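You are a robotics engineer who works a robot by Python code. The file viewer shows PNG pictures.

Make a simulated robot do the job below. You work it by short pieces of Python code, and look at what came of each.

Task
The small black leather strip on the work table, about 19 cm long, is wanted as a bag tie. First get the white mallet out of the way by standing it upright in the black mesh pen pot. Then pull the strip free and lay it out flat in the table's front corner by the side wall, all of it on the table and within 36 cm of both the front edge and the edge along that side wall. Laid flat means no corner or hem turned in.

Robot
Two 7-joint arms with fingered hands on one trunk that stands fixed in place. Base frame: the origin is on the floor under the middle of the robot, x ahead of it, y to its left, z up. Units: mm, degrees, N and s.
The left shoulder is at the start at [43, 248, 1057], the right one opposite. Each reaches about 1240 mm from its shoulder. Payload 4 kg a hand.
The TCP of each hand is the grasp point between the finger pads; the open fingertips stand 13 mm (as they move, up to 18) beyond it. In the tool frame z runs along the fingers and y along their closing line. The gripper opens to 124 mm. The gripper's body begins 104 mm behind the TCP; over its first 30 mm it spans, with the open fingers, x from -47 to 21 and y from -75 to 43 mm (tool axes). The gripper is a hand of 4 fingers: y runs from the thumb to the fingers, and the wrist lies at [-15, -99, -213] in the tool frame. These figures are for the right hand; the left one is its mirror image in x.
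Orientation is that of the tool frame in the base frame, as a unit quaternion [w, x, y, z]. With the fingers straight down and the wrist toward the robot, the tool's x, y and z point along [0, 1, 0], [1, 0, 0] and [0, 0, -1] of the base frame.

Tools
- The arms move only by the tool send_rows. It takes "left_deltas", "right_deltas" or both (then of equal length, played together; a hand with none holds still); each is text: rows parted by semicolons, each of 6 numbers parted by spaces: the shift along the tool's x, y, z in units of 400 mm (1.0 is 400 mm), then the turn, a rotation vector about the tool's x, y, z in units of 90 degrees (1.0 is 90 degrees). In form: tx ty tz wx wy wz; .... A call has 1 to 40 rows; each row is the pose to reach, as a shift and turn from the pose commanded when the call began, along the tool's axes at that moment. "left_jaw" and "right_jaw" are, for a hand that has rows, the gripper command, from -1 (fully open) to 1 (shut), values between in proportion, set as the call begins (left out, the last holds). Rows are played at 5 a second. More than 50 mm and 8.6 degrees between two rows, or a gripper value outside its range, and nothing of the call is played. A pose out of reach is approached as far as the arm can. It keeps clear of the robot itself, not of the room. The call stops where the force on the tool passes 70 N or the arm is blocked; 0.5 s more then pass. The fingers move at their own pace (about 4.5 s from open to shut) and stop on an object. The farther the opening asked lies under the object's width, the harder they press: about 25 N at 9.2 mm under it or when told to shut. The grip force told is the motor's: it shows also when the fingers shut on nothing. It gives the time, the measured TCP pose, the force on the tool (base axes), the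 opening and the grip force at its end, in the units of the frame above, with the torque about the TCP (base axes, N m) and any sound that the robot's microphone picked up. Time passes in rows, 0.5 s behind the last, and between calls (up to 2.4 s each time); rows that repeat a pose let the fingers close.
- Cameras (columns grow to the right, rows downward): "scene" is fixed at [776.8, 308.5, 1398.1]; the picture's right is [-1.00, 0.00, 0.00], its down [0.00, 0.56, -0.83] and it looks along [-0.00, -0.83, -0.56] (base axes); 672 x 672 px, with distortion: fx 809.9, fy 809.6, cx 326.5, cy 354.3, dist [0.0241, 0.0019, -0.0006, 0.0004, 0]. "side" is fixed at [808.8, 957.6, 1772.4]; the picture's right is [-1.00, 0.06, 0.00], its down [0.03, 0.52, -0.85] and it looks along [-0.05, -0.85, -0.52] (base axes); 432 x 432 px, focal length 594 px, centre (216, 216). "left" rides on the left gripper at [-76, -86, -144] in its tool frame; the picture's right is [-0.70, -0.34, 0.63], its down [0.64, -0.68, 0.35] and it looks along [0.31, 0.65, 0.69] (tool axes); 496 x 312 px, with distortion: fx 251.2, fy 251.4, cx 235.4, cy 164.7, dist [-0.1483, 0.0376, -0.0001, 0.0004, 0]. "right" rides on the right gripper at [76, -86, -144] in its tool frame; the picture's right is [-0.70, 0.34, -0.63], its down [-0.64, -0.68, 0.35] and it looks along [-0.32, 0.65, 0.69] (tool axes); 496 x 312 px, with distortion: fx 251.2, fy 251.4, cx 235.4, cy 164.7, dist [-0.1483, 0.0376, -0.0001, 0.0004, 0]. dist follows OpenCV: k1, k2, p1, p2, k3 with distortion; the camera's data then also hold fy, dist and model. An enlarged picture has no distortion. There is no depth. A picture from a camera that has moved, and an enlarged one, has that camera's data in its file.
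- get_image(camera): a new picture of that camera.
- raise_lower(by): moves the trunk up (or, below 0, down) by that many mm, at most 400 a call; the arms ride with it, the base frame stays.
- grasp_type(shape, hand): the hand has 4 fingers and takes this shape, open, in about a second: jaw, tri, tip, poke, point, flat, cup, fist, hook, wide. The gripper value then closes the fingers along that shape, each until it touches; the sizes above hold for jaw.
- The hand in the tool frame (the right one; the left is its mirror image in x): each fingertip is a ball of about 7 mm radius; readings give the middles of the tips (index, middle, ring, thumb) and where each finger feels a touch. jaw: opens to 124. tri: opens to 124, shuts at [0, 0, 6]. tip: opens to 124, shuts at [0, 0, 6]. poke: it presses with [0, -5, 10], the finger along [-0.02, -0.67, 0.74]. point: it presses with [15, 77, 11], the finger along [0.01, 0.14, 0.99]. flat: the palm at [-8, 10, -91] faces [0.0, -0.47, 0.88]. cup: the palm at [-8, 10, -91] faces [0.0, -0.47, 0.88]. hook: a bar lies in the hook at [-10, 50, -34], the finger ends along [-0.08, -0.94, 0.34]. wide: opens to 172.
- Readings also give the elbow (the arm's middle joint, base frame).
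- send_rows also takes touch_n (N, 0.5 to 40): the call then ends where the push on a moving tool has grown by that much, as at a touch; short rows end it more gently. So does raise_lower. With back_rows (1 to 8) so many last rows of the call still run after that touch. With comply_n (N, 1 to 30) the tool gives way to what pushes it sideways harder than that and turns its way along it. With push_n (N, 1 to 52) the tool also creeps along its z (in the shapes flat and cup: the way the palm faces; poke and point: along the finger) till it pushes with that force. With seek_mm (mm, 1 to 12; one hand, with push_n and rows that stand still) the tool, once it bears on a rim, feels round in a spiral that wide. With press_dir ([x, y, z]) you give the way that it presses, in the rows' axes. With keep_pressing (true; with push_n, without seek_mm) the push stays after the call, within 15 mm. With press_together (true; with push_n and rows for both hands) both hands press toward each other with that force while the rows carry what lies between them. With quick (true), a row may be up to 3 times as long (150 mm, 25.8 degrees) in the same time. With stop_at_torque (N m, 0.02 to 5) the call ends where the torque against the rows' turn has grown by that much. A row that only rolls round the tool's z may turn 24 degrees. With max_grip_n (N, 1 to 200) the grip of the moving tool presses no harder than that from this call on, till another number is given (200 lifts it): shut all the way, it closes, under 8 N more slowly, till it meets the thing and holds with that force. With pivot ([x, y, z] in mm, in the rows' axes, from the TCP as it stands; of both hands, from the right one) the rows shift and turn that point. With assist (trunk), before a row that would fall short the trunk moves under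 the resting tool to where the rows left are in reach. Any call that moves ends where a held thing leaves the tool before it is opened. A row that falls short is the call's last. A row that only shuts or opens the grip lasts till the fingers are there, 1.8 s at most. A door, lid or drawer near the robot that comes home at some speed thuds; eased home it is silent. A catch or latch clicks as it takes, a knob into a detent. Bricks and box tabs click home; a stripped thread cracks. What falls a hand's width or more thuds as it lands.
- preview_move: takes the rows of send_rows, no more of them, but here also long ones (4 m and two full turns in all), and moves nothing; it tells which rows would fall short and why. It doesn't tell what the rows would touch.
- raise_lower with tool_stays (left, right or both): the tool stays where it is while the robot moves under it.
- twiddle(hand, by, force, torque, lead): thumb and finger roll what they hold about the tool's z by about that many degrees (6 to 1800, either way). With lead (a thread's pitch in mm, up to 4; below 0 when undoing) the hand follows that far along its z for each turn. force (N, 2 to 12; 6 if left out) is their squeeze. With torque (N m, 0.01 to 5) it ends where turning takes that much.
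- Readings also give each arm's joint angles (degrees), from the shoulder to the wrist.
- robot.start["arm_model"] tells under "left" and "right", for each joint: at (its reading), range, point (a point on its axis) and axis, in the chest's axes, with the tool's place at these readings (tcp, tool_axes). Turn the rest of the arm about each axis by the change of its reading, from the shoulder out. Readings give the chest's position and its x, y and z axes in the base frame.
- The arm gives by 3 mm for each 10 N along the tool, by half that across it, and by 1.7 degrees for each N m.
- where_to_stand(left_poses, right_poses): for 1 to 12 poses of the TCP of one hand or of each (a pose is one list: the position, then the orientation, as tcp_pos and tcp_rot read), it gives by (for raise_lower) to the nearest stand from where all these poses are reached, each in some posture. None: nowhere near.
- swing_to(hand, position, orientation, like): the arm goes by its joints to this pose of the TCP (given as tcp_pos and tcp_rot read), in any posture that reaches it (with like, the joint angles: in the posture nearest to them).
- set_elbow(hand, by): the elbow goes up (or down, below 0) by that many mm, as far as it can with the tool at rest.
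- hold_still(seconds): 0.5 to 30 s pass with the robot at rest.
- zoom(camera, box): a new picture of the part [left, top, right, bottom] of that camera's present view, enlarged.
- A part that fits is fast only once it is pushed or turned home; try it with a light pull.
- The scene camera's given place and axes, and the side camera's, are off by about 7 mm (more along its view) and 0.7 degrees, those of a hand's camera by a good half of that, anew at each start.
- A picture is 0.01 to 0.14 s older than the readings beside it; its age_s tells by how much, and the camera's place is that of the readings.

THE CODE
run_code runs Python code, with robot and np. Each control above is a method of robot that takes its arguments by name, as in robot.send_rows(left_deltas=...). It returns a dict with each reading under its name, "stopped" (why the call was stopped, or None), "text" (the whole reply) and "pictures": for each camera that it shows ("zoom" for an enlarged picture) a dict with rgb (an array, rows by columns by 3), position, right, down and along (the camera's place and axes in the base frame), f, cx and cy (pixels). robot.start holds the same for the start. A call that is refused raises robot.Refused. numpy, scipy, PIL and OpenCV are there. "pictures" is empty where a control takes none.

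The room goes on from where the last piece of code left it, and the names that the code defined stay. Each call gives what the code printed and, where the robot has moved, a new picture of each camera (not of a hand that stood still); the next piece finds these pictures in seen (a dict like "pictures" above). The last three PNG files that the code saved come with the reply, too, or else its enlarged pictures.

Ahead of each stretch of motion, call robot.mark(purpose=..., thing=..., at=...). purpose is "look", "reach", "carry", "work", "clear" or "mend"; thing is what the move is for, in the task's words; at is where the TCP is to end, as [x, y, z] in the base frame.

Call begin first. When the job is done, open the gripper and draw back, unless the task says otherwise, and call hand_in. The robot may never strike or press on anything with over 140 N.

Request:
begin()

```text
The code runs in /workdir/runs/start0.
time: 0.0
left_tcp_pos: [778.0, -110.5, 1083.4]
left_tcp_rot: [-0.001, 0.707, 0.707, 0.0]
left_wrist_force: [-0.6, 0.0, 0.1]
left_ft_torque: [0.02, 0.04, 0.0]
left_grip_width: 123.6
left_finger_force: 0.1
left_shape: jaw
left_fingertips: [[-8.9, 69.6, 5.1], [9.5, 69.6, 5.1], [26.2, 70.5, 0.4], [-0.7, -68.9, 1.1]]
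left_joint angles: [95.7, 9.2, -56.8, 90.5, 47.3, -109.4, 61.5]
left_elbow: [561.1, 300.3, 1044.9]
right_tcp_pos: [516.7, -511.7, 1041.7]
right_tcp_rot: [0.0, 0.707, 0.707, 0.0]
right_wrist_force: [-0.1, -0.3, 0.3]
right_ft_torque: [0.01, -0.01, 0.0]
right_grip_width: 123.9
right_finger_force: 0.1
right_shape: jaw
right_fingertips: [[8.3, 68.9, 5.2], [-9.5, 69.4, 4.5], [-26.3, 69.5, 0.5], [0.0, -69.5, 0.8]]
right_joint angles: [20.7, 81.1, 22.4, 128.3, 81.5, -92.4, 34.4]
right_elbow: [86.0, -763.6, 994.2]
trunk travel left (down, up): [-220.0, 257.0]
chest position: [7.7, -3.8, 1060.5]
chest axes: [[0.9866, 0.0005, -0.1632], [0.0002, 1.0, 0.0041], [0.1632, -0.0041, 0.9866]]
at 0 s; pictures: scene, right, left, side
```

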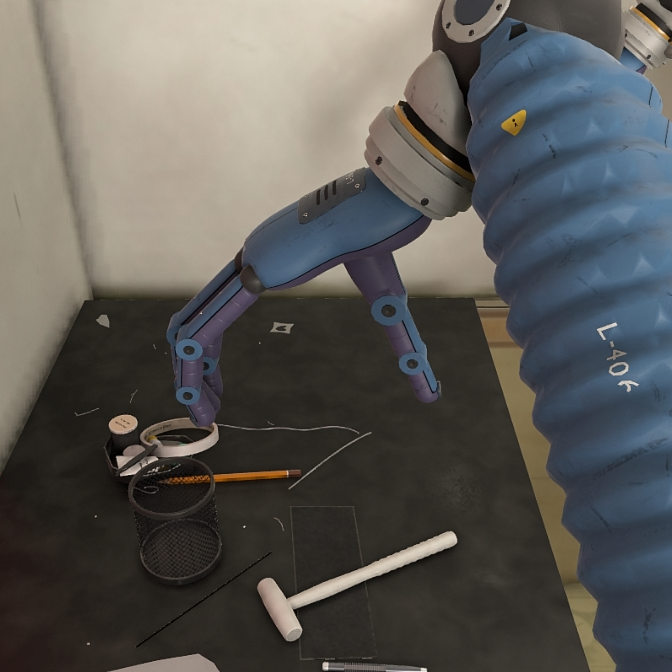

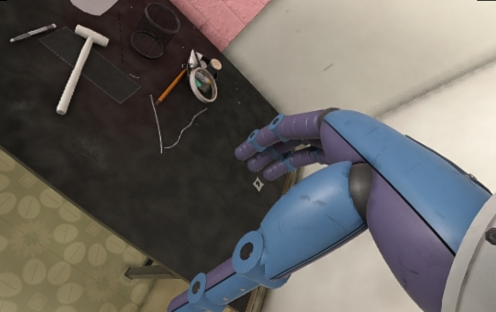

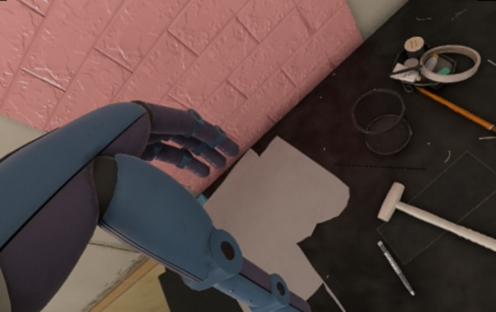

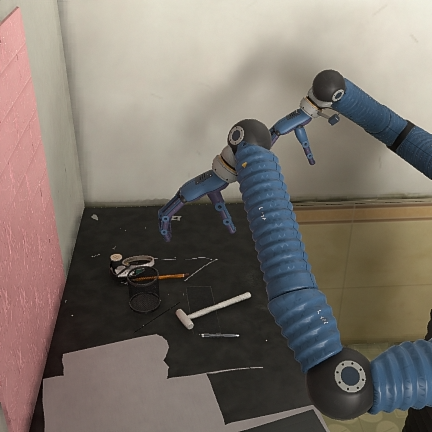

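```python
import numpy as np, cv2
from PIL import Image
S=robot.start
print(S.keys())
for k,v in S['pictures'].items():
    print(k,{a:b for a,b in v.items() if a!='rgb'}, v['rgb'].shape)
print(S['arm_model'])
z1=robot.zoom(camera='scene',box=[230,480,480,672])
z2=robot.zoom(camera='scene',box=[80,390,290,600])
z3=robot.zoom(camera='side',box=[90,230,270,370])
print({a:b for a,b in z1['pictures']['zoom'].items() if a!='rgb'},z1['pictures']['zoom']['rgb'].shape)
```

```text
dict_keys(['stopped', 'text', 'time', 'left_tcp_pos', 'left_tcp_rot', 'left_wrist_force', 'left_ft_torque', 'left_grip_width', 'left_finger_force', 'left_shape', 'left_fingertips', 'left_joint angles', 'left_elbow', 'right_tcp_pos', 'right_tcp_rot', 'right_wrist_force', 'right_ft_torque', 'right_grip_width', 'right_finger_force', 'right_shape', 'right_fingertips', 'right_joint angles', 'right_elbow', 'trunk travel left (down, up)', 'chest position', 'chest axes', 'pictures', 'arm_model'])
scene {'position': array([ 776.8,  308.5, 1398.1]), 'right': array([-1.    ,  0.0036,  0.    ]), 'down': array([ 0.002 ,  0.5613, -0.8276]), 'along': array([-0.003 , -0.8276, -0.5613]), 'f': 809.9, 'cx': 326.5, 'cy': 354.3, 'fy': 809.6, 'dist': array([ 0.0241,  0.0019, -0.0006,  0.0004,  0.    ]), 'model': 'radial', 'age_s': 0.02} (672, 672, 3)
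right {'position': array([ 431.9, -436.2, 1185.1]), 'right': array([ 0.3372, -0.6973,  0.6326]), 'down': array([-0.6813, -0.6444, -0.3471]), 'along': array([ 0.6497, -0.3139, -0.6924]), 'f': 251.2, 'cx': 235.4, 'cy': 164.7, 'fy': 251.4, 'dist': array([-1.483e-01,  3.760e-02, -1.000e-04,  4.000e-04,  0.000e+00]), 'model': 'radial', 'age_s': 0.055} (312, 496, 3)
left {'position': array([ 691.7, -188.8, 1226.5]), 'right': array([-0.3385, -0.6948, -0.6345]), 'down': array([-0.6813,  0.6461, -0.3442]), 'along': array([ 0.6491,  0.3158, -0.692 ]), 'f': 251.2, 'cx': 235.4, 'cy': 164.7, 'fy': 251.4, 'dist': array([-1.483e-01,  3.760e-02, -1.000e-04,  4.000e-04,  0.000e+00]), 'model': 'radial', 'age_s': 0.027} (312, 496, 3)
side {'position': array([ 808.8,  957.6, 1772.4]), 'right': array([-0.9981,  0.0621,  0.    ]), 'down': array([ 0.0323,  0.5195, -0.8538]), 'along': array([-0.053 , -0.8522, -0.5206]), 'f': 593.5, 'cx': 216.0, 'cy': 216.0, 'age_s': 0.039} (432, 432, 3)
{'left': {'at': [95.75, 9.18, -56.79, 90.52, 47.34, -109.44, 61.54], 'range': [[-66.0, 170.0], [-23.0, 147.0], [-147.0, 147.0], [2.0, 144.0], [-164.0, 164.0], [-115.0, 115.0], [-172.0, 172.0]], 'point': [[34.8, 167.1, 0.7], [34.8, 252.4, 0.4], [188.0, 277.2, 16.4], [548.1, 305.1, 74.4], [594.2, 183.9, 164.6], [615.6, -85.4, 347.7], [655.6, -85.7, 309.9]], 'axis': [[-0.0007, -1.0, 0.004], [-0.1049, 0.0041, 0.9945], [-0.9819, -0.1593, -0.1029], [0.1743, -0.5441, -0.8207], [-0.0658, 0.8252, -0.5611], [-0.6044, -0.4804, -0.6356], [-0.7268, 0.0057, 0.6869]], 'slides': [False, False, False, False, False, False, False], 'tcp': [748.9, -101.9, 154.1], 'tool_axes': [[0.0012, 1.0, -0.007], [0.9859, 0.0, 0.1671], [0.1671, -0.0071, -0.9859]]}, 'right': {'at': [20.73, 81.13, 22.42, 128.27, 81.47, -92.35, 34.38], 'range': [[-66.0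, 170.0], [-23.0, 147.0], [-147.0, 147.0], [2.0, 144.0], [-164.0, 164.0], [-115.0, 115.0], [-172.0, 172.0]], 'point': [[34.6, -158.4, 2.0], [34.5, -243.7, 2.4], [43.0, -398.0, -19.5], [89.5, -759.9, -45.4], [190.1, -702.3, 61.8], [365.6, -516.9, 265.2], [405.6, -517.3, 227.4]], 'axis': [[-0.0007, -1.0, 0.004], [-0.9336, -0.0008, -0.3584], [0.0546, -0.9886, -0.14], [-0.6835, -0.1392, 0.7165], [0.5376, 0.568, 0.6232], [0.3868, -0.8229, 0.4162], [0.7265, -0.0061, -0.6871]], 'slides': [False, False, False, False, False, False, False], 'tcp': [498.9, -503.5, 71.3], 'tool_axes': [[0.0015, 1.0, -0.0073], [0.986, -0.0002, 0.1667], [0.1667, -0.0074, -0.986]]}}
{'position': array([ 776.8,  308.5, 1398.1]), 'right': array([-1.    ,  0.0036,  0.    ]), 'down': array([ 0.002 ,  0.5613, -0.8276]), 'along': array([-0.003 , -0.8276, -0.5613]), 'f': 2179.8, 'cx': 259.4, 'cy': -259.6, 'age_s': 0.02} (672, 672, 3)
at 0 s; pictures: 002_zoom.png, 003_zoom.png, 004_zoom.png
```

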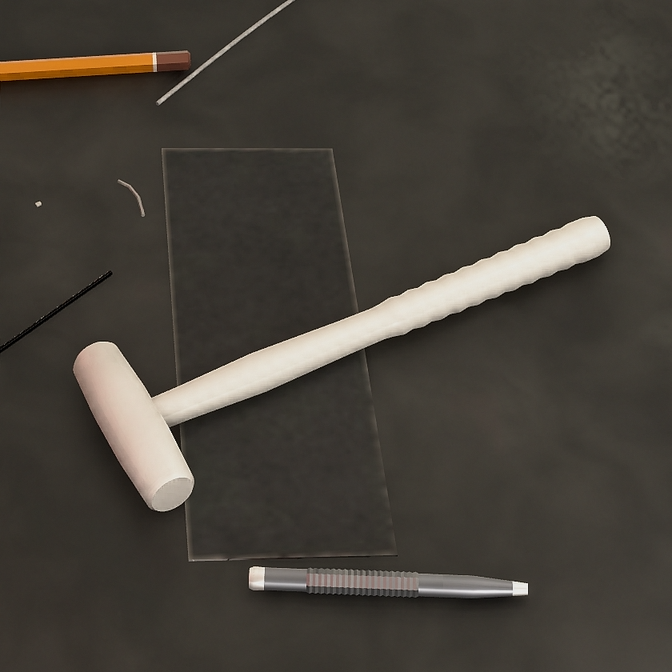

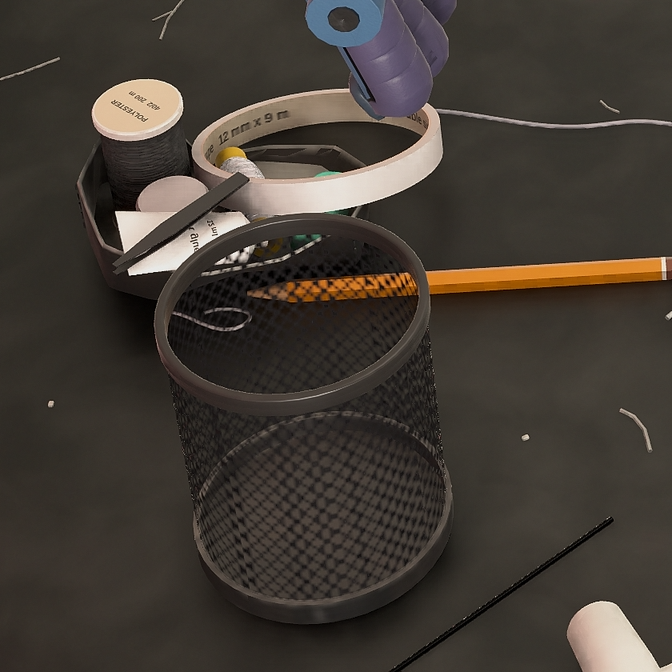

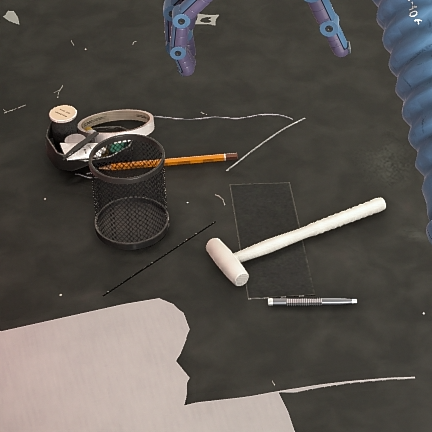

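```python
z4=robot.zoom(camera='left',box=[340,130,496,300])
z5=robot.zoom(camera='right',box=[0,0,160,130])
z6=robot.zoom(camera='left',box=[330,60,450,180])
for z in (z4,z5,z6): print({a:b for a,b in z['pictures']['zoom'].items() if a!='rgb'},z['pictures']['zoom']['rgb'].shape)
```

```text
{'position': array([ 691.7, -188.8, 1226.5]), 'right': array([-0.3385, -0.6948, -0.6345]), 'down': array([-0.6813,  0.6461, -0.3442]), 'along': array([ 0.6491,  0.3158, -0.692 ]), 'f': 394.9, 'cx': 14.6, 'cy': 62.9, 'age_s': 0.027} (312, 496, 3)
{'position': array([ 431.9, -436.2, 1185.1]), 'right': array([ 0.3372, -0.6973,  0.6326]), 'down': array([-0.6813, -0.6444, -0.3471]), 'along': array([ 0.6497, -0.3139, -0.6924]), 'f': 498.2, 'cx': 597.3, 'cy': 381.4, 'age_s': 0.055} (312, 496, 3)
{'position': array([ 691.7, -188.8, 1226.5]), 'right': array([-0.3385, -0.6948, -0.6345]), 'down': array([-0.6813,  0.6461, -0.3442]), 'along': array([ 0.6491,  0.3158, -0.692 ]), 'f': 575.1, 'cx': -142.1, 'cy': 272.4, 'age_s': 0.027} (312, 496, 3)
at 0 s; pictures: 005_zoom.png, 006_zoom.png, 007_zoom.png
```

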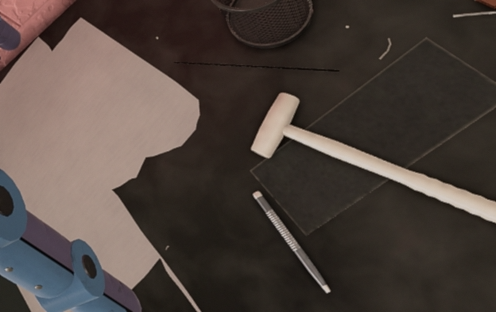

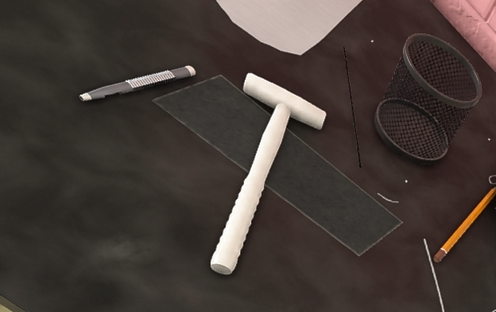

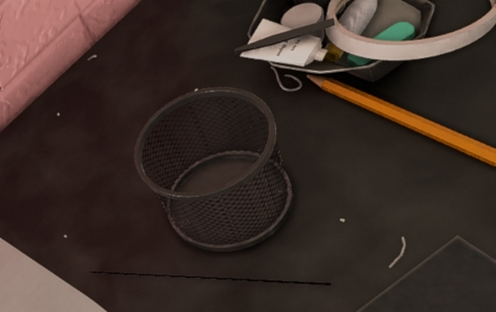

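```python
from scipy.spatial.transform import Rotation as Ro, Slerp
from scipy.optimize import least_squares
np.set_printoptions(precision=1,suppress=True,linewidth=160)
def P(z): return z['pictures']['zoom']
def ray(c,u,v):
    if 'dist' in c:
        K=np.array([[c['f'],0,c['cx']],[0,c['fy'],c['cy']],[0,0,1]])
        x,y=cv2.undistortPoints(np.array([[[u,v]]],float),K,np.array(c['dist'],float))[0,0]
    else:
        x,y=(u-c['cx'])/c['f'],(v-c['cy'])/c['f']
    d=np.array(c['along'])+x*np.array(c['right'])+y*np.array(c['down'])
    return np.array(c['position'],float),d/np.linalg.norm(d)
def proj(c,p):
    p=np.atleast_2d(np.array(p,float))-c['position']
    q=np.stack([p@c['right'],p@c['down'],p@c['along']],1)
    if 'dist' in c:
        K=np.array([[c['f'],0,c['cx']],[0,c['fy'],c['cy']],[0,0,1]])
        return cv2.projectPoints(q,np.zeros(3),np.zeros(3),K,np.array(c['dist'],float))[0][:,0]
    return np.stack([c['cx']+c['f']*q[:,0]/q[:,2],c['cy']+c['f']*q[:,1]/q[:,2]],1)
def tri(*obs):
    A=np.zeros((3,3));b=np.zeros(3);rs=[]
    for c,u,v in obs:
        o,d=ray(c,u,v);M=np.eye(3)-np.outer(d,d);A+=M;b+=M@o;rs.append((o,M))
    p=np.linalg.solve(A,b)
    return p,np.array([np.linalg.norm(M@(p-o)) for o,M in rs])
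def onz(c,u,v,z):
    o,d=ray(c,u,v);return o+d*(z-o[2])/d[2]
c1,c2,c3,c4,c5,c6=[P(z) for z in (z1,z2,z3,z4,z5,z6)]
obs={
'strip far +x':[(c1,162.5,149),(c3,230,184),(c4,427,38),(c5,403,222)],
'strip far -x':[(c1,332,149),(c3,291,182),(c5,359,255)],
'strip near +x':[(c1,190,560),(c3,248,298),(c4,250,172),(c5,221,75)],
'strip near -x':[(c1,397,555),(c4,307,234),(c5,153,100)],
'pen tip':[(c1,529,589),(c3,358,301),(c4,329,292),(c5,80,98)],
'pen back':[(c1,249,578),(c3,267,301),(c4,255,192),(c5,194,70)],
'crumb':[(c1,38.5,204),(c2,525,437),(c3,193,205),(c4,347,27),(c5,406,181),(c6,342,220)],
'black end':[(c1,111,273),(c2,612,519),(c3,215,222),(c4,338,70.5),(c5,360,167),(c6,330,284)],
'white end':[(c1,158,103),(c3,227,170),(c4,453,16),(c5,425,239)],
'handle end':[(c1,602,233),(c3,384,203),(c5,221,268)],
'head near':[(c1,174,494),(c3,241.5,280),(c4,261,153),(c5,246,82)],
'head far':[(c1,93,353),(c3,213,242),(c4,289,96),(c5,323,121)],
'crumb2':[(c2,51,404),(c3,62,208),(c5,489,139),(c6,58,114)],
}
for k,o in obs.items(): print(k,*tri(*o))
```

```text
strip far +x [ 814.  -349.   749.3] [2.4 2.9 1.6 4.1]
strip far -x [ 744.2 -346.9  750.3] [1.6 3.5 4.3]
strip near +x [ 799.1 -156.   747.3] [3.7 3.  0.9 4.9]
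strip near -x [ 730.6 -157.8  746.1] [4.2 1.6 4.5]
pen tip [ 686.  -141.6  750.5] [3.7 3.3 0.5 5.2]
pen back [ 779.8 -147.1  750.4] [4.1 3.1 0.1 5.1]
crumb [ 862.1 -318.7  747.5] [2.4 2.4 8.6 1.5 4.8 1.5]
black end [ 832.5 -282.7  747.4] [1.9 1.7 3.1 0.8 3.8 1. ]
white end [ 817.  -375.3  749.8] [1.9 3.  1.  4. ]
handle end [ 641.9 -293.4  757.4] [2.7 3.1 5.7]
head near [ 805.4 -175.5  756.4] [3.4 3.  1.3 4.2]
head far [ 835.  -233.8  759.4] [2.8 3.4 0.3 2.7]
crumb2 [1021.4 -291.3  781.2] [ 9.2 26.4 52.4 67.9]
at 0 s; pictures: none, as the robot has not moved
```

```python
z7=robot.zoom(camera='scene',box=[330,260,570,500])
z8=robot.zoom(camera='right',box=[60,150,320,312])
z9=robot.zoom(camera='scene',box=[40,260,320,540])
c7,c8,c9=P(z7),P(z8),P(z9)
```

```text
at 0 s; pictures: 008_zoom.png, 009_zoom.png, 010_zoom.png
```

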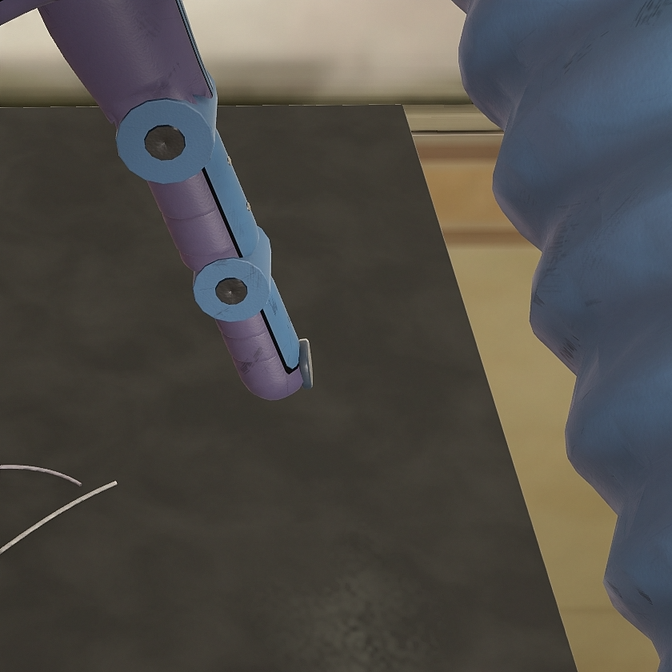

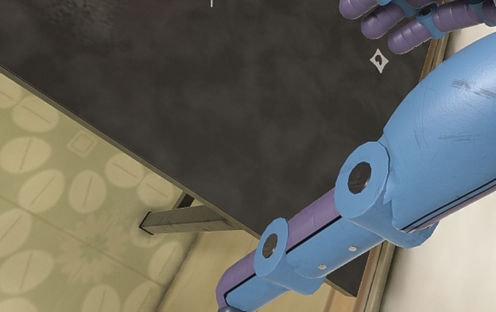

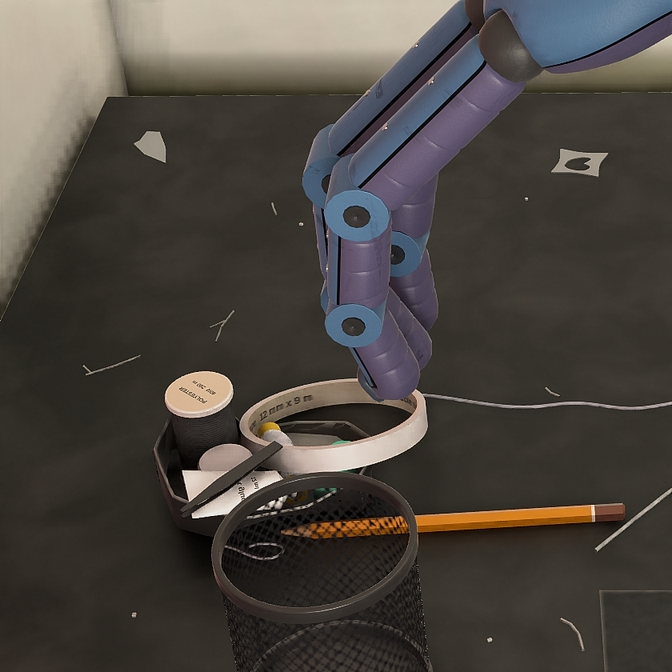

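```python
sc,sd,lf,rt=[S['pictures'][k] for k in ('scene','side','left','right')]
obs.pop('crumb2',None)
obs['crumb']=[(c1,38.5,204),(c2,525,437),(c4,347,27),(c5,406,181),(c6,342,220)]
obs['scrap']=[(c9,580,163),(c8,379,61),(c3,207,20)]
obs['corner']=[(c7,402,105),(c8,356,296)]
def who(c):
    for i,k in enumerate((sc,sd,lf,rt)):
        if np.allclose(c['position'],k['position'],atol=0.5): return i
def adj(c,d):
    c=dict(c);R=Ro.from_rotvec(np.radians(d[3:])).as_matrix()
    c['position']=c['position']+d[:3]
    for k in('right','down','along'): c[k]=R@c[k]
    return c
names=[k for k in obs if k not in('head near','head far','handle end')]
x0=np.concatenate([np.zeros(24)]+[tri(*obs[k])[0] for k in names])
Rl=Ro.from_quat(np.roll(S['left_tcp_rot'],-1)).as_matrix()
th=np.array(S['left_tcp_pos'])+Rl@S['left_fingertips'][3]
print('thumb',th,proj(c7,th),proj(c3,th))
for i in range(3):
    p=np.array(S['left_tcp_pos'])+Rl@S['left_fingertips'][i];print(p,proj(c2,p),proj(c9,p))
def res(x):
    D=x[:24].reshape(4,6);pts=x[24:].reshape(-1,3);r=[]
    for i in range(4):
        s=1 if i<2 else .55
        r+=list(D[i,:3]/(5*s))+list(D[i,3:]/(.45*s))
    for k,p in zip(names,pts):
        for c,u,v in obs[k]:
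            o,d=ray(adj(c,D[who(c)]),u,v)
            r+=list(((p-o)-d*((p-o)@d))/0.8)
    fl=[p[2] for k,p in zip(names,pts) if k.startswith('strip') or k in('scrap','crumb','corner','black end')]
    r+=list((np.array(fl)-np.mean(fl))/1.0)
    return np.array(r)
so=least_squares(res,x0)
D=so.x[:24].reshape(4,6);print(np.round(D,2).tolist(),so.cost)
for k,p in zip(names,so.x[24:].reshape(-1,3)): print(k,p)
def A(c): return adj(c,D[who(c)])
for k in ('head near','head far','handle end'): print(k,*tri(*[(A(c),u,v) for c,u,v in obs[k]]))
print('thumb',proj(A(c7),th),proj(A(c3),th))
```

```text
thumb [ 709.1 -111.2 1082.4] [[277.1 374.5]] [[339.4  48.6]]
[ 847.6 -119.4 1078.2] [[436.7   5.8]] [[423.  316.4]]
[ 847.6 -101.  1078.2] [[426.6  61. ]] [[415.5 357.7]]
[ 848.5  -84.3 1082.9] [[410.4  95. ]] [[403.3 383.2]]
[[1.14, -10.36, -3.94, 0.21, -0.21, -0.08], [1.16, 4.28, -2.42, -0.18, -0.26, -0.02], [1.79, 1.33, 0.32, 0.09, -0.12, 0.18], [-2.48, 0.51, 1.6, 0.22, 0.06, 0.05]] 11.615282119993427
strip far +x [ 816.7 -347.3  749.9]
strip far -x [ 746.8 -345.8  750.2]
strip near +x [ 801.3 -154.2  749.5]
strip near -x [ 731.7 -156.3  749.3]
pen tip [ 688.6 -140.1  752.1]
pen back [ 782.1 -145.4  752.5]
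crumb [ 865.3 -317.   749.8]
black end [ 834.7 -280.7  749.7]
white end [ 819.7 -373.6  750.3]
scrap [ 841.2 -715.2  749.3]
corner [ 544.7 -799.3  749.9]
head near [ 807.6 -173.7  758.4] [0.4 0.4 0.8 0.6]
head far [ 837.3 -231.9  761.1] [1.1 0.7 0.6 1.5]
handle end [ 644.6 -292.2  757.5] [0.5 0.7 0.7]
thumb [[290.8 378.5]] [[343.6  47.6]]
at 0 s; pictures: none, as the robot has not moved
```

```python
rim={ 'c2':[(154,318),(165,365),(210,402),(270,414),(340,398),(400,360),(431,295),(410,243),(370,220),(315,212),(250,223),(190,259)],
 'c6':[(135,158),(146,185),(180,199),(225,191),(262,166),(277,130),(262,100),(222,87),(180,96),(146,124)],
 'c5':[(404,50),(420,34),(450,44),(475,70),(482,94),(465,108),(435,98),(410,73)]}
cams={'c2':A(c2),'c6':A(c6),'c5':A(c5)}
def r2(x):
    return [np.hypot(*(onz(cams[k],u,v,x[2])[:2]-x[:2]))-x[3] for k in rim for u,v in rim[k]]
s=least_squares(r2,[940,-285,850,42]);print('rim',s.x,np.round(s.fun,1))
bot={'c2':[(194,545),(215,592),(260,618),(310,623),(370,607),(425,568),(453,515)],'c6':[(169,220),(190,245),(225,252),(265,238),(290,210),(293,190)],'c5':[(376,122),(390,148),(425,165),(443,157)]}
def r3(x):
    return [np.hypot(*(onz(cams[k],u,v,751)[:2]-x[:2]))-x[2] for k in bot for u,v in bot[k]]
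s=least_squares(r3,[940,-285,42]);print('bottom',s.x,np.round(s.fun,1))
for n,c,u,v in [('pencil end',c9,624,511),('pencil tip',c9,282,534),('thread end',c7,116,483),('thread2 end',c7,81,484),('edge',c7,578,670),('edge',sc,586,660),('back corner',c9,106,97)]:
    print(n,onz(A(c),u,v,751))
za=robot.zoom(camera='scene',box=[245,545,357,657])
zb=robot.zoom(camera='left',box=[370,175,470,238])
zc=robot.zoom(camera='right',box=[45,18,135,75])
ca,cb,cc=P(za),P(zb),P(zc)
```

```text
rim [ 926.8 -280.7  843.8   42.8] [-0.4 -0.6  0.3  0.8 -1.  -2.  -1.9  0.1  0.9  1.2  1.1 -0.3 -1.3 -0.5 -0.7 -1.6 -1.2 -1.3 -1.5 -0.8  0.2 -0.5 -0.1  0.7  3.1  0.6 -2.1  0.2  4.4  4. ]
bottom [ 927.5 -280.1   41.6] [ 0.2  0.5  0.5 -0.  -1.3 -1.6 -0.3  0.1  0.7  0.9 -0.1  0.3  0.6 -1.   1.7  0.5 -1.6]
pencil end [ 807.  -399.4  751. ]
pencil tip [ 969.7 -384.9  751. ]
thread end [ 721.4 -471.3  751. ]
thread2 end [ 736.8 -470.7  751. ]
edge [ 543.6 -354.1  751. ]
edge [ 544.1 -151.4  751. ]
back corner [1152.6 -795.7  751. ]
at 0 s; pictures: 011_zoom.png, 012_zoom.png, 013_zoom.png
```

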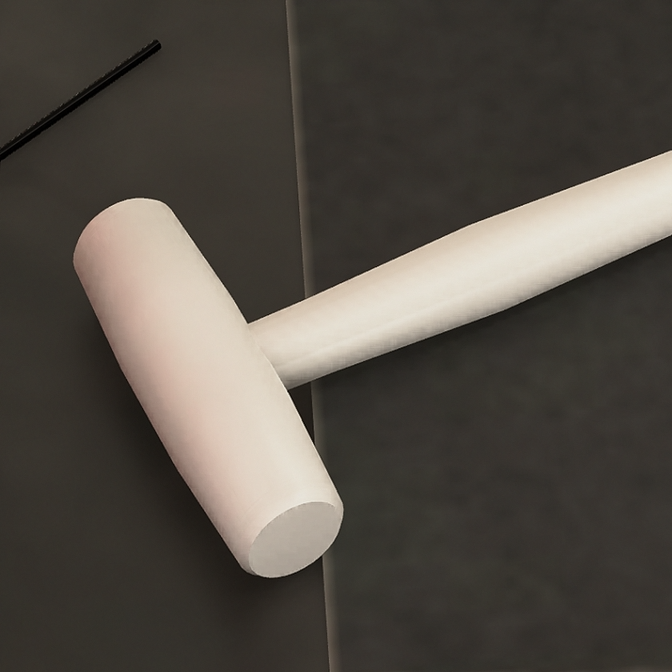

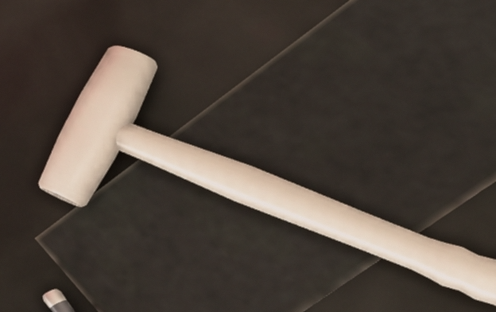

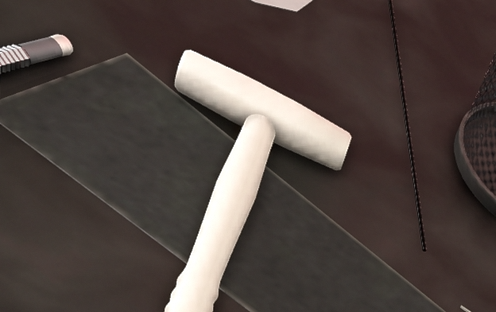

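```python
def plane(c,p,q):
    o,d1=ray(c,*p);_,d2=ray(c,*q);n=np.cross(d1,d2);return o,n/np.linalg.norm(n)
pls=[plane(A(ca),(268,356),(672,194)),plane(A(cb),(125,139),(490,281)),plane(A(cc),(260,130),(192,305)),plane(A(c1),(163,411),(600,233)),plane(A(c5),(283,110),(222,266))]
def axis_at(x):
    Am=np.array([n[1:] for o,n in pls]);b=np.array([n@o-n[0]*x for o,n in pls]);s=np.linalg.lstsq(Am,b,rcond=None)[0];return np.r_[x,s],Am@s-b
for x in(645,700,770,790,812,822): print(*axis_at(x))
def wid(c,p,q,P3): 
    o,d1=ray(c,*p);_,d2=ray(c,*q);return np.linalg.norm(d1-d2)*np.linalg.norm(P3-o)
print('neck',wid(A(cb),(135,125),(124,152),axis_at(810)[0]),'bulge',wid(A(cb),(254,167),(240,202),axis_at(775)[0]),'thin',wid(A(cb),(415,233),(404,266),axis_at(735)[0]),'head',wid(A(cb),(68,117),(124,140),axis_at(822)[0]),'end',wid(A(c1),(586,217),(602,254),axis_at(650)[0]))
print('bulge at',onz(A(cb),247,184,760),'neck at',onz(A(cb),120,137,760), 'grip start',onz(A(cb),455,267,759))
print('head faces',onz(A(ca),294,539,759.5),onz(A(cb),62,195,759.5),onz(A(cb),133,58,760.5),onz(A(cc),343,151,760.5))
# kinematic model
def Rq(q): return Ro.from_quat(np.roll(np.array(q,float),-1)).as_matrix()
def qR(R): return np.roll(Ro.from_matrix(R).as_quat(),1)
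def fk(hand,q,st):
    m=S['arm_model'][hand];R=np.eye(3);t=np.zeros(3);pts=[]
    for i in range(7):
        p=np.array(m['point'][i]);a=np.array(m['axis'][i]);a=a/np.linalg.norm(a)
        pts.append(R@p+t)
        Ri=Ro.from_rotvec(a*np.radians(q[i]-m['at'][i])).as_matrix()
        t=R@(p-Ri@p)+t;R=R@Ri
    C=np.array(st['chest axes']).T;c=np.array(st['chest position'])
    return C@(R@m['tcp']+t)+c, C@R@np.array(m['tool_axes']).T, np.array([C@p+c for p in pts])
def ik(hand,p,R,q0,st,w=0.03):
    rg=np.array(S['arm_model'][hand]['range'])
    def f(q):
        pp,RR,_=fk(hand,q,st)
        return np.r_[pp-p,200*Ro.from_matrix(RR@R.T).as_rotvec(),w*(q-q0)]
    s=least_squares(f,np.clip(q0,rg[:,0]+1,rg[:,1]-1),bounds=(rg[:,0],rg[:,1]))
    return s.x,np.linalg.norm(s.fun[:6])
E=axis_at(644.6)[0];H=axis_at(822)[0];u=(H-E)/np.linalg.norm(H-E);print(E,H,np.round(u,3).tolist(),np.linalg.norm(H-E))
uh=np.r_[u[:2],0];uh/=np.linalg.norm(uh)
def frame(x,z):
    x=np.array(x,float);z=np.array(z,float);z/=np.linalg.norm(z);x=x-z*(x@z);x/=np.linalg.norm(x);return np.stack([x,np.cross(z,x),z],1)
Rg=frame(uh,[0,0,-1])
for hand,dg in(('left',143),('right',157)):
    q=np.array(S[hand+'_joint angles']);G=E+u*dg
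    q,e=ik(hand,G+[0,0,6],Rg,q,S);print(hand,'grasp',q,round(e,1),fk(hand,q,S)[2][[3,5]].round().tolist())
    for phi in(-30,0,26,50):
        Rf=frame([0,0,1],[np.cos(np.radians(phi)),np.sin(np.radians(phi)),0]);qq=q
        sl=Slerp([0,1],Ro.from_matrix([Rg,Rf]))
        for t in np.linspace(0,1,6):
            qq,e=ik(hand,G*(1-t)+t*np.array([927,-280,870+dg]),sl(t).as_matrix(),qq,S)
        q2,e2=ik(hand,np.array([927,-280,753+dg]),Rf,qq,S)
        print('  ',phi,qq,round(e,1),q2,round(e2,1),fk(hand,q2,S)[2][[3,5]].round().tolist())
```

```text
[ 645.  -293.1  756.1] [-0.6  0.8 -0.   0.4 -0.5]
[ 700.  -264.9  757.3] [-0.4  0.3  0.1  0.3 -0.3]
[ 770.  -229.   758.8] [-0.1 -0.2  0.2  0.2 -0.1]
[ 790.  -218.8  759.2] [-0.  -0.3  0.3  0.1 -0.1]
[ 812.  -207.5  759.7] [ 0.1 -0.5  0.3  0.1  0. ]
[ 822.  -202.3  759.9] [ 0.1 -0.6  0.3  0.1  0. ]
neck 11.690440735064284 bulge 14.054315841078141 thin 11.841788914550532 head 20.729353434861782 end 15.111759028955493
bulge at [ 776.9 -226.   760. ] neck at [ 814.1 -205.8  760. ] grip start [ 725.7 -251.9  759. ]
head faces [ 807.8 -172.9  759.5] [ 807.7 -174.2  759.5] [ 836.4 -230.7  760.5] [ 835.7 -230.9  760.5]
[ 644.6 -293.3  756.1] [ 822.  -202.3  759.9] [0.89, 0.456, 0.019] 199.41961524226312
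left grasp [ 73.9   6.5 -63.4  82.7  58.9 -70.8   2.8] 0.0 [[520.0, 275.0, 849.0], [740.0, -133.0, 978.0]]
   -30 [ 97.9  13.2 -91.4  78.3  44.3   2.7 -45.2] 0.0 [ 87.5  12.5 -88.9  75.8  40.3   5.3 -51.2] 0.0 [[547.0, 325.0, 953.0], [792.0, -88.0, 911.0]]
   0 [ 87.1   6.  -77.2  83.   -1.1 -38.6 -15.7] 0.0 [ 77.3   5.4 -76.8  80.6 -13.8 -34.9 -11.7] 0.0 [[529.0, 262.0, 870.0], [714.0, -181.0, 911.0]]
   26 [ 97.   -3.8 -90.4  74.4  -2.4 -67.2   0.9] 0.0 [ 90.2  -4.5 -95.1  71.9 -10.1 -66.4   7.5] 0.0 [[551.0, 172.0, 973.0], [692.0, -284.0, 911.0]]
   50 [101.5 -16.9 -97.9  55.2   6.3 -84.6   5.8] 0.0 [  94.2  -18.3 -102.9   51.9    2.   -83.6   11.9] 0.0 [[522.0, 51.0, 1007.0], [714.0, -380.0, 911.0]]
right grasp [  80.5   37.5  -73.8  100.5   42.5 -115.   113.1] 0.1 [[456.0, -536.0, 928.0], [726.0, -140.0, 978.0]]
   -30 [  69.7   21.5  -50.3   88.5  -42.7 -115.   153.4] 0.1 [  62.6   21.4  -51.9   85.7  -44.2 -113.1  162.1] 0.0 [[453.0, -410.0, 780.0], [792.0, -88.0, 895.0]]
   0 [ 78.6  41.  -67.7 103.6 -14.3 -95.1 168.4] 0.0 [ 66.8  39.1 -64.3 100.9 -23.8 -91.5 172. ] 0.0 [[409.0, -550.0, 843.0], [714.0, -181.0, 895.0]]
   26 [ 68.2  48.5 -54.2 107.3  -7.4 -62.4 161.4] 0.0 [ 60.   47.7 -56.1 104.5 -18.5 -58.7 169.8] 0.0 [[344.0, -612.0, 837.0], [692.0, -284.0, 895.0]]
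   50 [ 60.   49.9 -40.7 102.1  16.3 -31.7 137.8] 0.0 [ 48.3  45.8 -35.8  99.4   6.  -25.  139.8] 0.0 [[304.0, -605.0, 782.0], [714.0, -380.0, 895.0]]
at 0 s; pictures: none, as the robot has not moved
```

```python
ST=dict(S)
def upd(r):
    for k,v in r.items():
        if k!='pictures': ST[k]=v
    return r
def pose(h): return np.array(ST[h+'_tcp_pos'],float),Rq(ST[h+'_tcp_rot'])
def rows(h,poses):
    p0,R0=pose(h)
    return '; '.join(' '.join('%.5f'%a for a in np.r_[R0.T@(p-p0)/400,Ro.from_matrix(R0.T@R).as_rotvec()/(np.pi/2)]) for p,R in poses)
from scipy.special import comb
def bez(cp,t):
    n=len(cp)-1;return sum(comb(n,i)*t**i*(1-t)**(n-i)*np.array(c,float) for i,c in enumerate(cp))
def sm(t): t=np.clip(t,0,1);return t*t*(3-2*t)
def path(h,cps,R1,n,rot=(0,1)):
    p0,R0=pose(h);sl=Slerp([0,1],Ro.from_matrix([R0,R1]));out=[]
    for i in range(1,n+1):
        t=i/n;out.append((bez([p0]+list(cps),sm(t)),sl(sm((t-rot[0])/(rot[1]-rot[0]))).as_matrix()))
    return out
def steps(h,ps):
    a=[pose(h)]+ps
    return max(np.linalg.norm(b[0]-c[0]) for b,c in zip(a,a[1:])),max(np.degrees(Ro.from_matrix(b[1].T@c[1]).magnitude()) for b,c in zip(a,a[1:]))
def jaw(w): return 1-2*w/124
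G=E+u*142
hov=np.r_[G[:2],800]
ps=path('left',[hov+[0,0,140],hov],Rg,17,rot=(0,.9))
print(steps('left',ps));print(robot.preview_move(left_deltas=rows('left',ps))['text'])
robot.mark(purpose='reach',thing='white mallet',at=[float(G[0]),float(G[1]),766])
r=upd(robot.send_rows(left_deltas=rows('left',ps),left_jaw=jaw(30)));print(r['text'])
```

```text
(np.float64(27.478859173587008), np.float64(6.149744983302942))
every row is in reach
left fingertips at the last pose, as now bent (base frame): [[794.0, -293.0, 798.0], [809.0, -285.0, 798.0], [825.0, -278.0, 803.0], [738.0, -167.0, 802.0]]
time: 4.5
left_tcp_pos: [771.2, -228.4, 802.4]
left_tcp_rot: [-0.001, 0.971, 0.238, 0.0]
left_wrist_force: [0.1, 0.3, 0.1]
left_ft_torque: [-0.02, -0.01, 0.01]
left_grip_width: 29.2
left_finger_force: 0.0
left_shape: jaw
left_fingertips: [[-7.9, 21.7, 5.3], [9.5, 22.8, 5.0], [25.3, 24.1, -0.4], [-0.1, -21.6, 6.7]]
left_joint angles: [83.2, 9.7, -72.1, 84.7, 67.2, -66.2, 8.5]
left_elbow: [544.1, 304.2, 926.0]
right_tcp_pos: [516.7, -511.8, 1041.6]
right_tcp_rot: [-0.001, 0.707, 0.707, 0.001]
right_wrist_force: [-0.4, 0.1, 0.4]
right_ft_torque: [0.0, 0.0, -0.02]
right_grip_width: 123.9
right_finger_force: 0.0
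right_shape: jaw
right_fingertips: [[8.3, 68.9, 5.2], [-9.5, 69.4, 4.5], [-26.3, 69.5, 0.5], [0.0, -69.5, 0.8]]
right_joint angles: [20.7, 81.1, 22.4, 128.2, 81.5, -92.4, 34.4]
right_elbow: [86.0, -763.6, 994.2]
left joints allow a turn about the tool's z of: [160.0, -170.0]
trunk travel left (down, up): [-220.0, 257.0]
chest position: [7.7, -4.0, 1060.5]
chest axes: [[0.9866, 0.0007, -0.1632], [0.0, 1.0, 0.0042], [0.1632, -0.0042, 0.9866]]
at 4 s; pictures: scene, left, side
```

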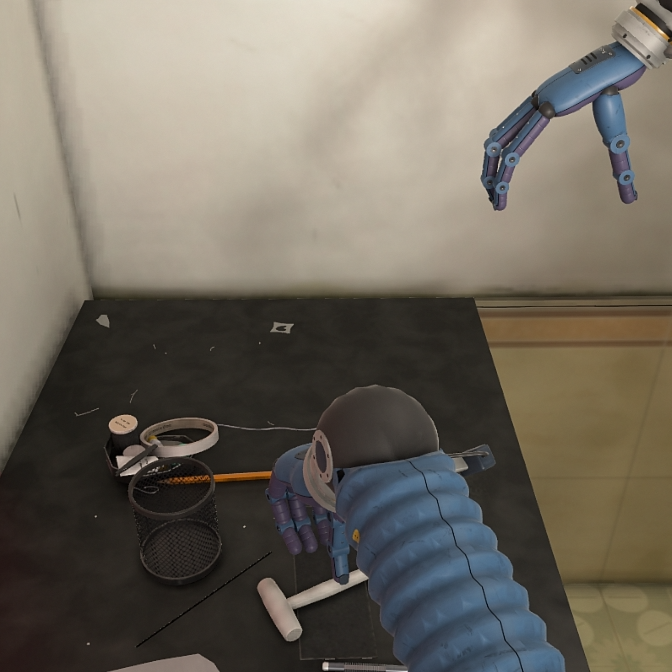

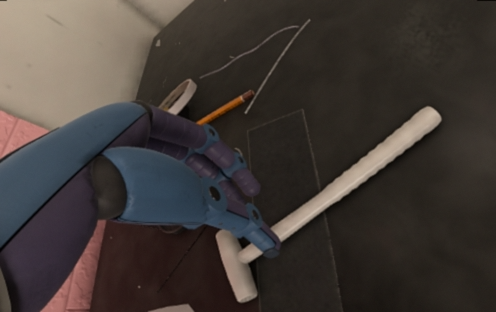

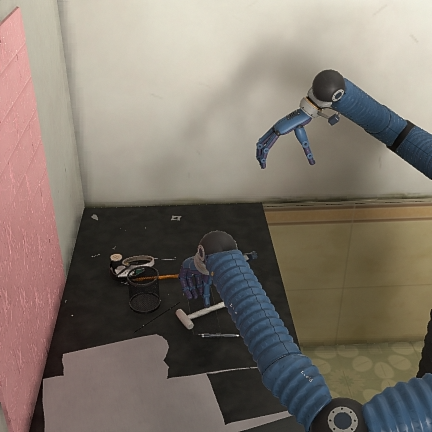

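```python
def AL(c):
    # hand camera correction carried in the tool frame
    R=pose('left')[1]@Rl.T
    return adj(c,np.r_[R@D[2,:3],R@D[2,3:]])
def over(c,pts,name,scale=2):
    im=cv2.resize(np.ascontiguousarray(c['rgb']),None,fx=scale,fy=scale,interpolation=cv2.INTER_CUBIC)
    for p in proj(c,pts): cv2.circle(im,tuple(int(round(a*scale)) for a in p),3,(0,255,0),1)
    Image.fromarray(im).save(name)
def tips(h): p,R=pose(h);return p+np.array(ST[h+'_fingertips'])@R.T
strip=so.x[24:].reshape(-1,3)[:4]
pts=np.vstack([tips('left'),[E,G,H],strip])
cd=P(robot.zoom(camera='left',box=[190,90,460,312]));cdA=AL(cd);over(cdA,pts,'a.png')
ce=P(robot.zoom(camera='scene',box=[245,510,385,650]));over(A(ce),pts,'b.png',1)
print(robot.get_image(camera='left')['text'])
```

```text
taken
at 4 s; pictures: a.png, b.png
```

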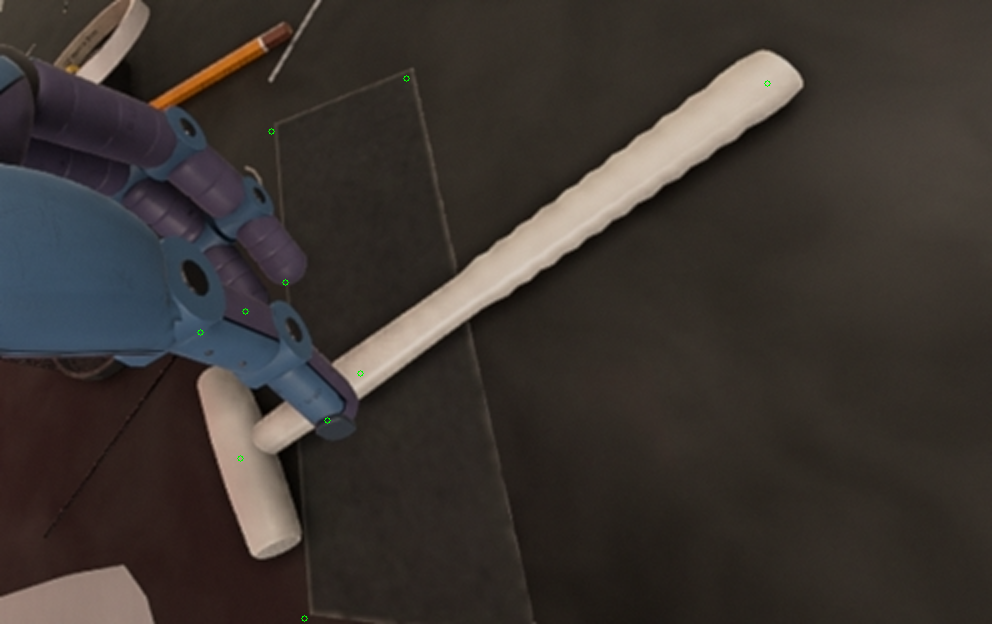

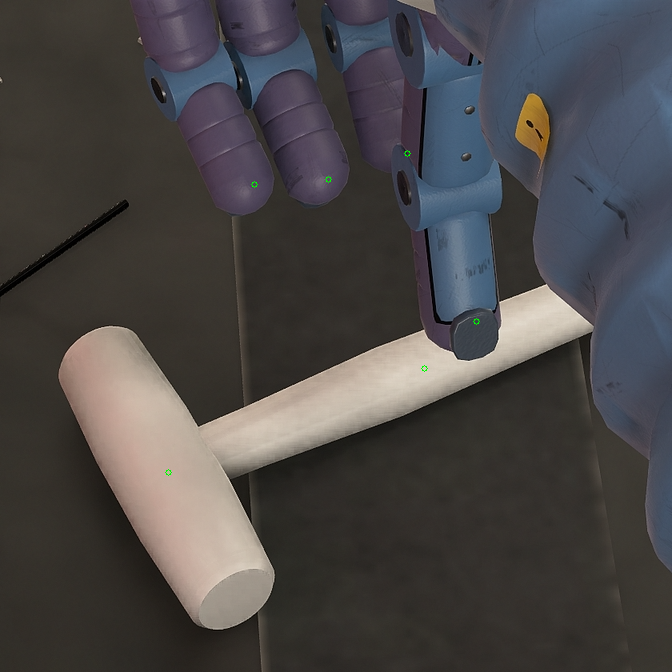

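```python
tp=tips('left');Rh=pose('left')[1]
cd['_R']=Rh@Rl.T;cd['_who']=2
def adj2(c,D):
    i=c.get('_who',None)
    if i is None: i=who(c)
    R=c.get('_R',np.eye(3))
    return adj(c,np.r_[R@D[i,:3],R@D[i,3:]])
obs['strip far +x'].append((cd,275/2,124/2));obs['strip far -x'].append((cd,413/2,68/2));obs['strip near +x'].append((cd,311/2,613/2));obs['white end'].append((cd,271/2,81/2))
known=[(tp[2],ce,241,182),(tp[1],ce,317,173),(tp[3],ce,462,320),(th,c7,273,367),(tp[0],cd,283/2,261/2)]
names=[k for k in obs if k not in('head near','head far','handle end')]
def res2(x):
    D=x[:24].reshape(4,6);pts=x[24:].reshape(-1,3);r=[]
    for i in range(4):
        s=1 if i<2 else .55
        r+=list(D[i,:3]/(5*s))+list(D[i,3:]/(.45*s))
    for k,p in zip(names,pts):
        for c,u_,v in obs[k]:
            o,d=ray(adj2(c,D),u_,v);r+=list(((p-o)-d*((p-o)@d))/0.8)
    for p,c,u_,v in known:
        o,d=ray(adj2(c,D),u_,v);r+=list(((p-o)-d*((p-o)@d))/1.3)
    fl=[p[2] for k,p in zip(names,pts) if k.startswith('strip') or k in('scrap','crumb','corner','black end')]
    r+=list((np.array(fl)-np.mean(fl))/1.0)
    return np.array(r)
so2=least_squares(res2,so.x);D=so2.x[:24].reshape(4,6);print(np.round(D,2).tolist(),so2.cost)
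for k,p in zip(names,so2.x[24:].reshape(-1,3)): print(k,p)
def A(c): return adj2(c,D)
pls=[plane(A(ca),(268,356),(672,194)),plane(A(cb),(125,139),(490,281)),plane(A(cc),(260,130),(192,305)),plane(A(c1),(163,411),(600,233)),plane(A(c5),(283,110),(222,266)),plane(A(cd),(132,221),(391,35))]
for x in(645,700,770,790,812,822): print(*axis_at(x))
cams={'c2':A(c2),'c6':A(c6),'c5':A(c5)}
print(least_squares(r2,[940,-285,850,42]).x,least_squares(r3,[940,-285,42]).x)
for k in ('head near','head far','handle end'): print(k,*tri(*[(A(c),u_,v) for c,u_,v in obs[k]]))
```

```text
[[-2.49, -9.75, -6.04, 0.17, -0.24, -0.04], [0.26, 4.03, -2.66, -0.15, -0.13, -0.01], [-1.57, 4.18, -0.82, -0.02, -0.19, 0.21], [-3.89, 1.96, 1.4, 0.29, 0.12, 0.13]] 17.24468939109637
strip far +x [ 813.7 -344.9  750.5]
strip far -x [ 743.9 -343.7  750.9]
strip near +x [ 798.2 -152.3  750.2]
strip near -x [ 728.8 -154.5  750. ]
pen tip [ 685.8 -138.3  752.8]
pen back [ 779.  -143.5  753.1]
crumb [ 862.1 -314.7  750.4]
black end [ 831.6 -278.5  750.3]
white end [ 816.7 -371.2  750.7]
scrap [ 838.3 -711.7  749.9]
corner [ 542.9 -795.9  750.6]
[ 645.  -289.7  756.5] [-0.5  0.6  0.1  0.5 -0.4 -0.2]
[ 700.  -261.4  757.7] [-0.2  0.2  0.2  0.4 -0.2 -0.4]
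[ 770.  -225.4  759.2] [ 0.1 -0.2  0.4  0.4  0.  -0.7]
[ 790.  -215.1  759.6] [ 0.2 -0.3  0.4  0.4  0.1 -0.7]
[ 812.  -203.7  760. ] [ 0.4 -0.5  0.5  0.4  0.1 -0.8]
[ 822.  -198.6  760.3] [ 0.4 -0.5  0.5  0.4  0.2 -0.9]
[ 923.4 -278.4  844.2   42.7] [ 924.2 -277.9   41.2]
head near [ 804.5 -171.8  759. ] [0.4 0.5 0.8 0.6]
head far [ 834.1 -229.8  761.7] [1.1 0.6 0.6 1.4]
handle end [ 642.  -290.2  758.1] [0.3 0.7 0.8]
at 4 s; pictures: none, as the robot has not moved
```

```python
CAMOFF={};CAMR={}
for h in('left','right'):
    c=S['pictures'][h];R=Rq(S[h+'_tcp_rot'])
    CAMOFF[h]=R.T@(c['position']-np.array(S[h+'_tcp_pos']));CAMR[h]=R.T@np.stack([c['right'],c['down'],c['along']],1)
def fresh(h):
    c=robot.get_image(camera=h)['pictures'][h]
    R=Ro.from_matrix(np.stack([c['right'],c['down'],c['along']],1)@CAMR[h].T).as_matrix()
    return c['position']-R@CAMOFF[h],R
p,R=fresh('left');print(p,np.round(qR(R),4).tolist(),CAMOFF)
print(robot.get_image(camera='left').keys())
```

```text
[ 772.4 -228.9  803.2] [-0.0014, 0.9711, 0.2386, -0.0006] {'left': array([ -78.1,  -86.5, -143.1]), 'right': array([  75.5,  -84.8, -143.4])}
dict_keys(['stopped', 'text', 'taken', 'pictures'])
at 4 s; pictures: none, as the robot has not moved
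```

```python
G=np.array([768.5,-226.3,759.2])
tg=np.r_[G[:2],765.8]
ps=path('left',[tg+[0,0,15],tg],Rg,8)
def show(r,h='left'):
    print('stopped',r['stopped']);print('\n'.join(l for l in r['text'].split('\n') if not l.startswith(('right' if h=='left' else 'left','chest axes','trunk'))))
robot.mark(purpose='reach',thing='white mallet',at=tg.tolist())
r=upd(robot.send_rows(left_deltas=rows('left',ps),touch_n=2.5));show(r)
cf=P(robot.zoom(camera='scene',box=[245,540,365,660]))
cg=P(robot.zoom(camera='left',box=[190,150,350,290]))
```

```text
stopped None
time: 6.6
left_tcp_pos: [766.4, -226.7, 766.2]
left_tcp_rot: [0.002, 0.972, 0.233, 0.001]
left_wrist_force: [-1.0, -0.5, 0.5]
left_ft_torque: [0.02, -0.04, -0.02]
left_grip_width: 29.2
left_finger_force: 0.0
left_shape: jaw
left_fingertips: [[-7.9, 21.7, 5.3], [9.5, 22.8, 5.0], [25.3, 24.1, -0.4], [-0.1, -21.6, 6.7]]
left_joint angles: [80.6, 10.4, -73.0, 85.4, 65.2, -64.0, 7.9]
left_elbow: [537.1, 307.9, 904.3]
left joints allow a turn about the tool's z of: [160.0, -170.0]
chest position: [7.7, -4.0, 1060.5]
at 7 s; pictures: scene, left, side, 023_zoom.png, 024_zoom.png
```

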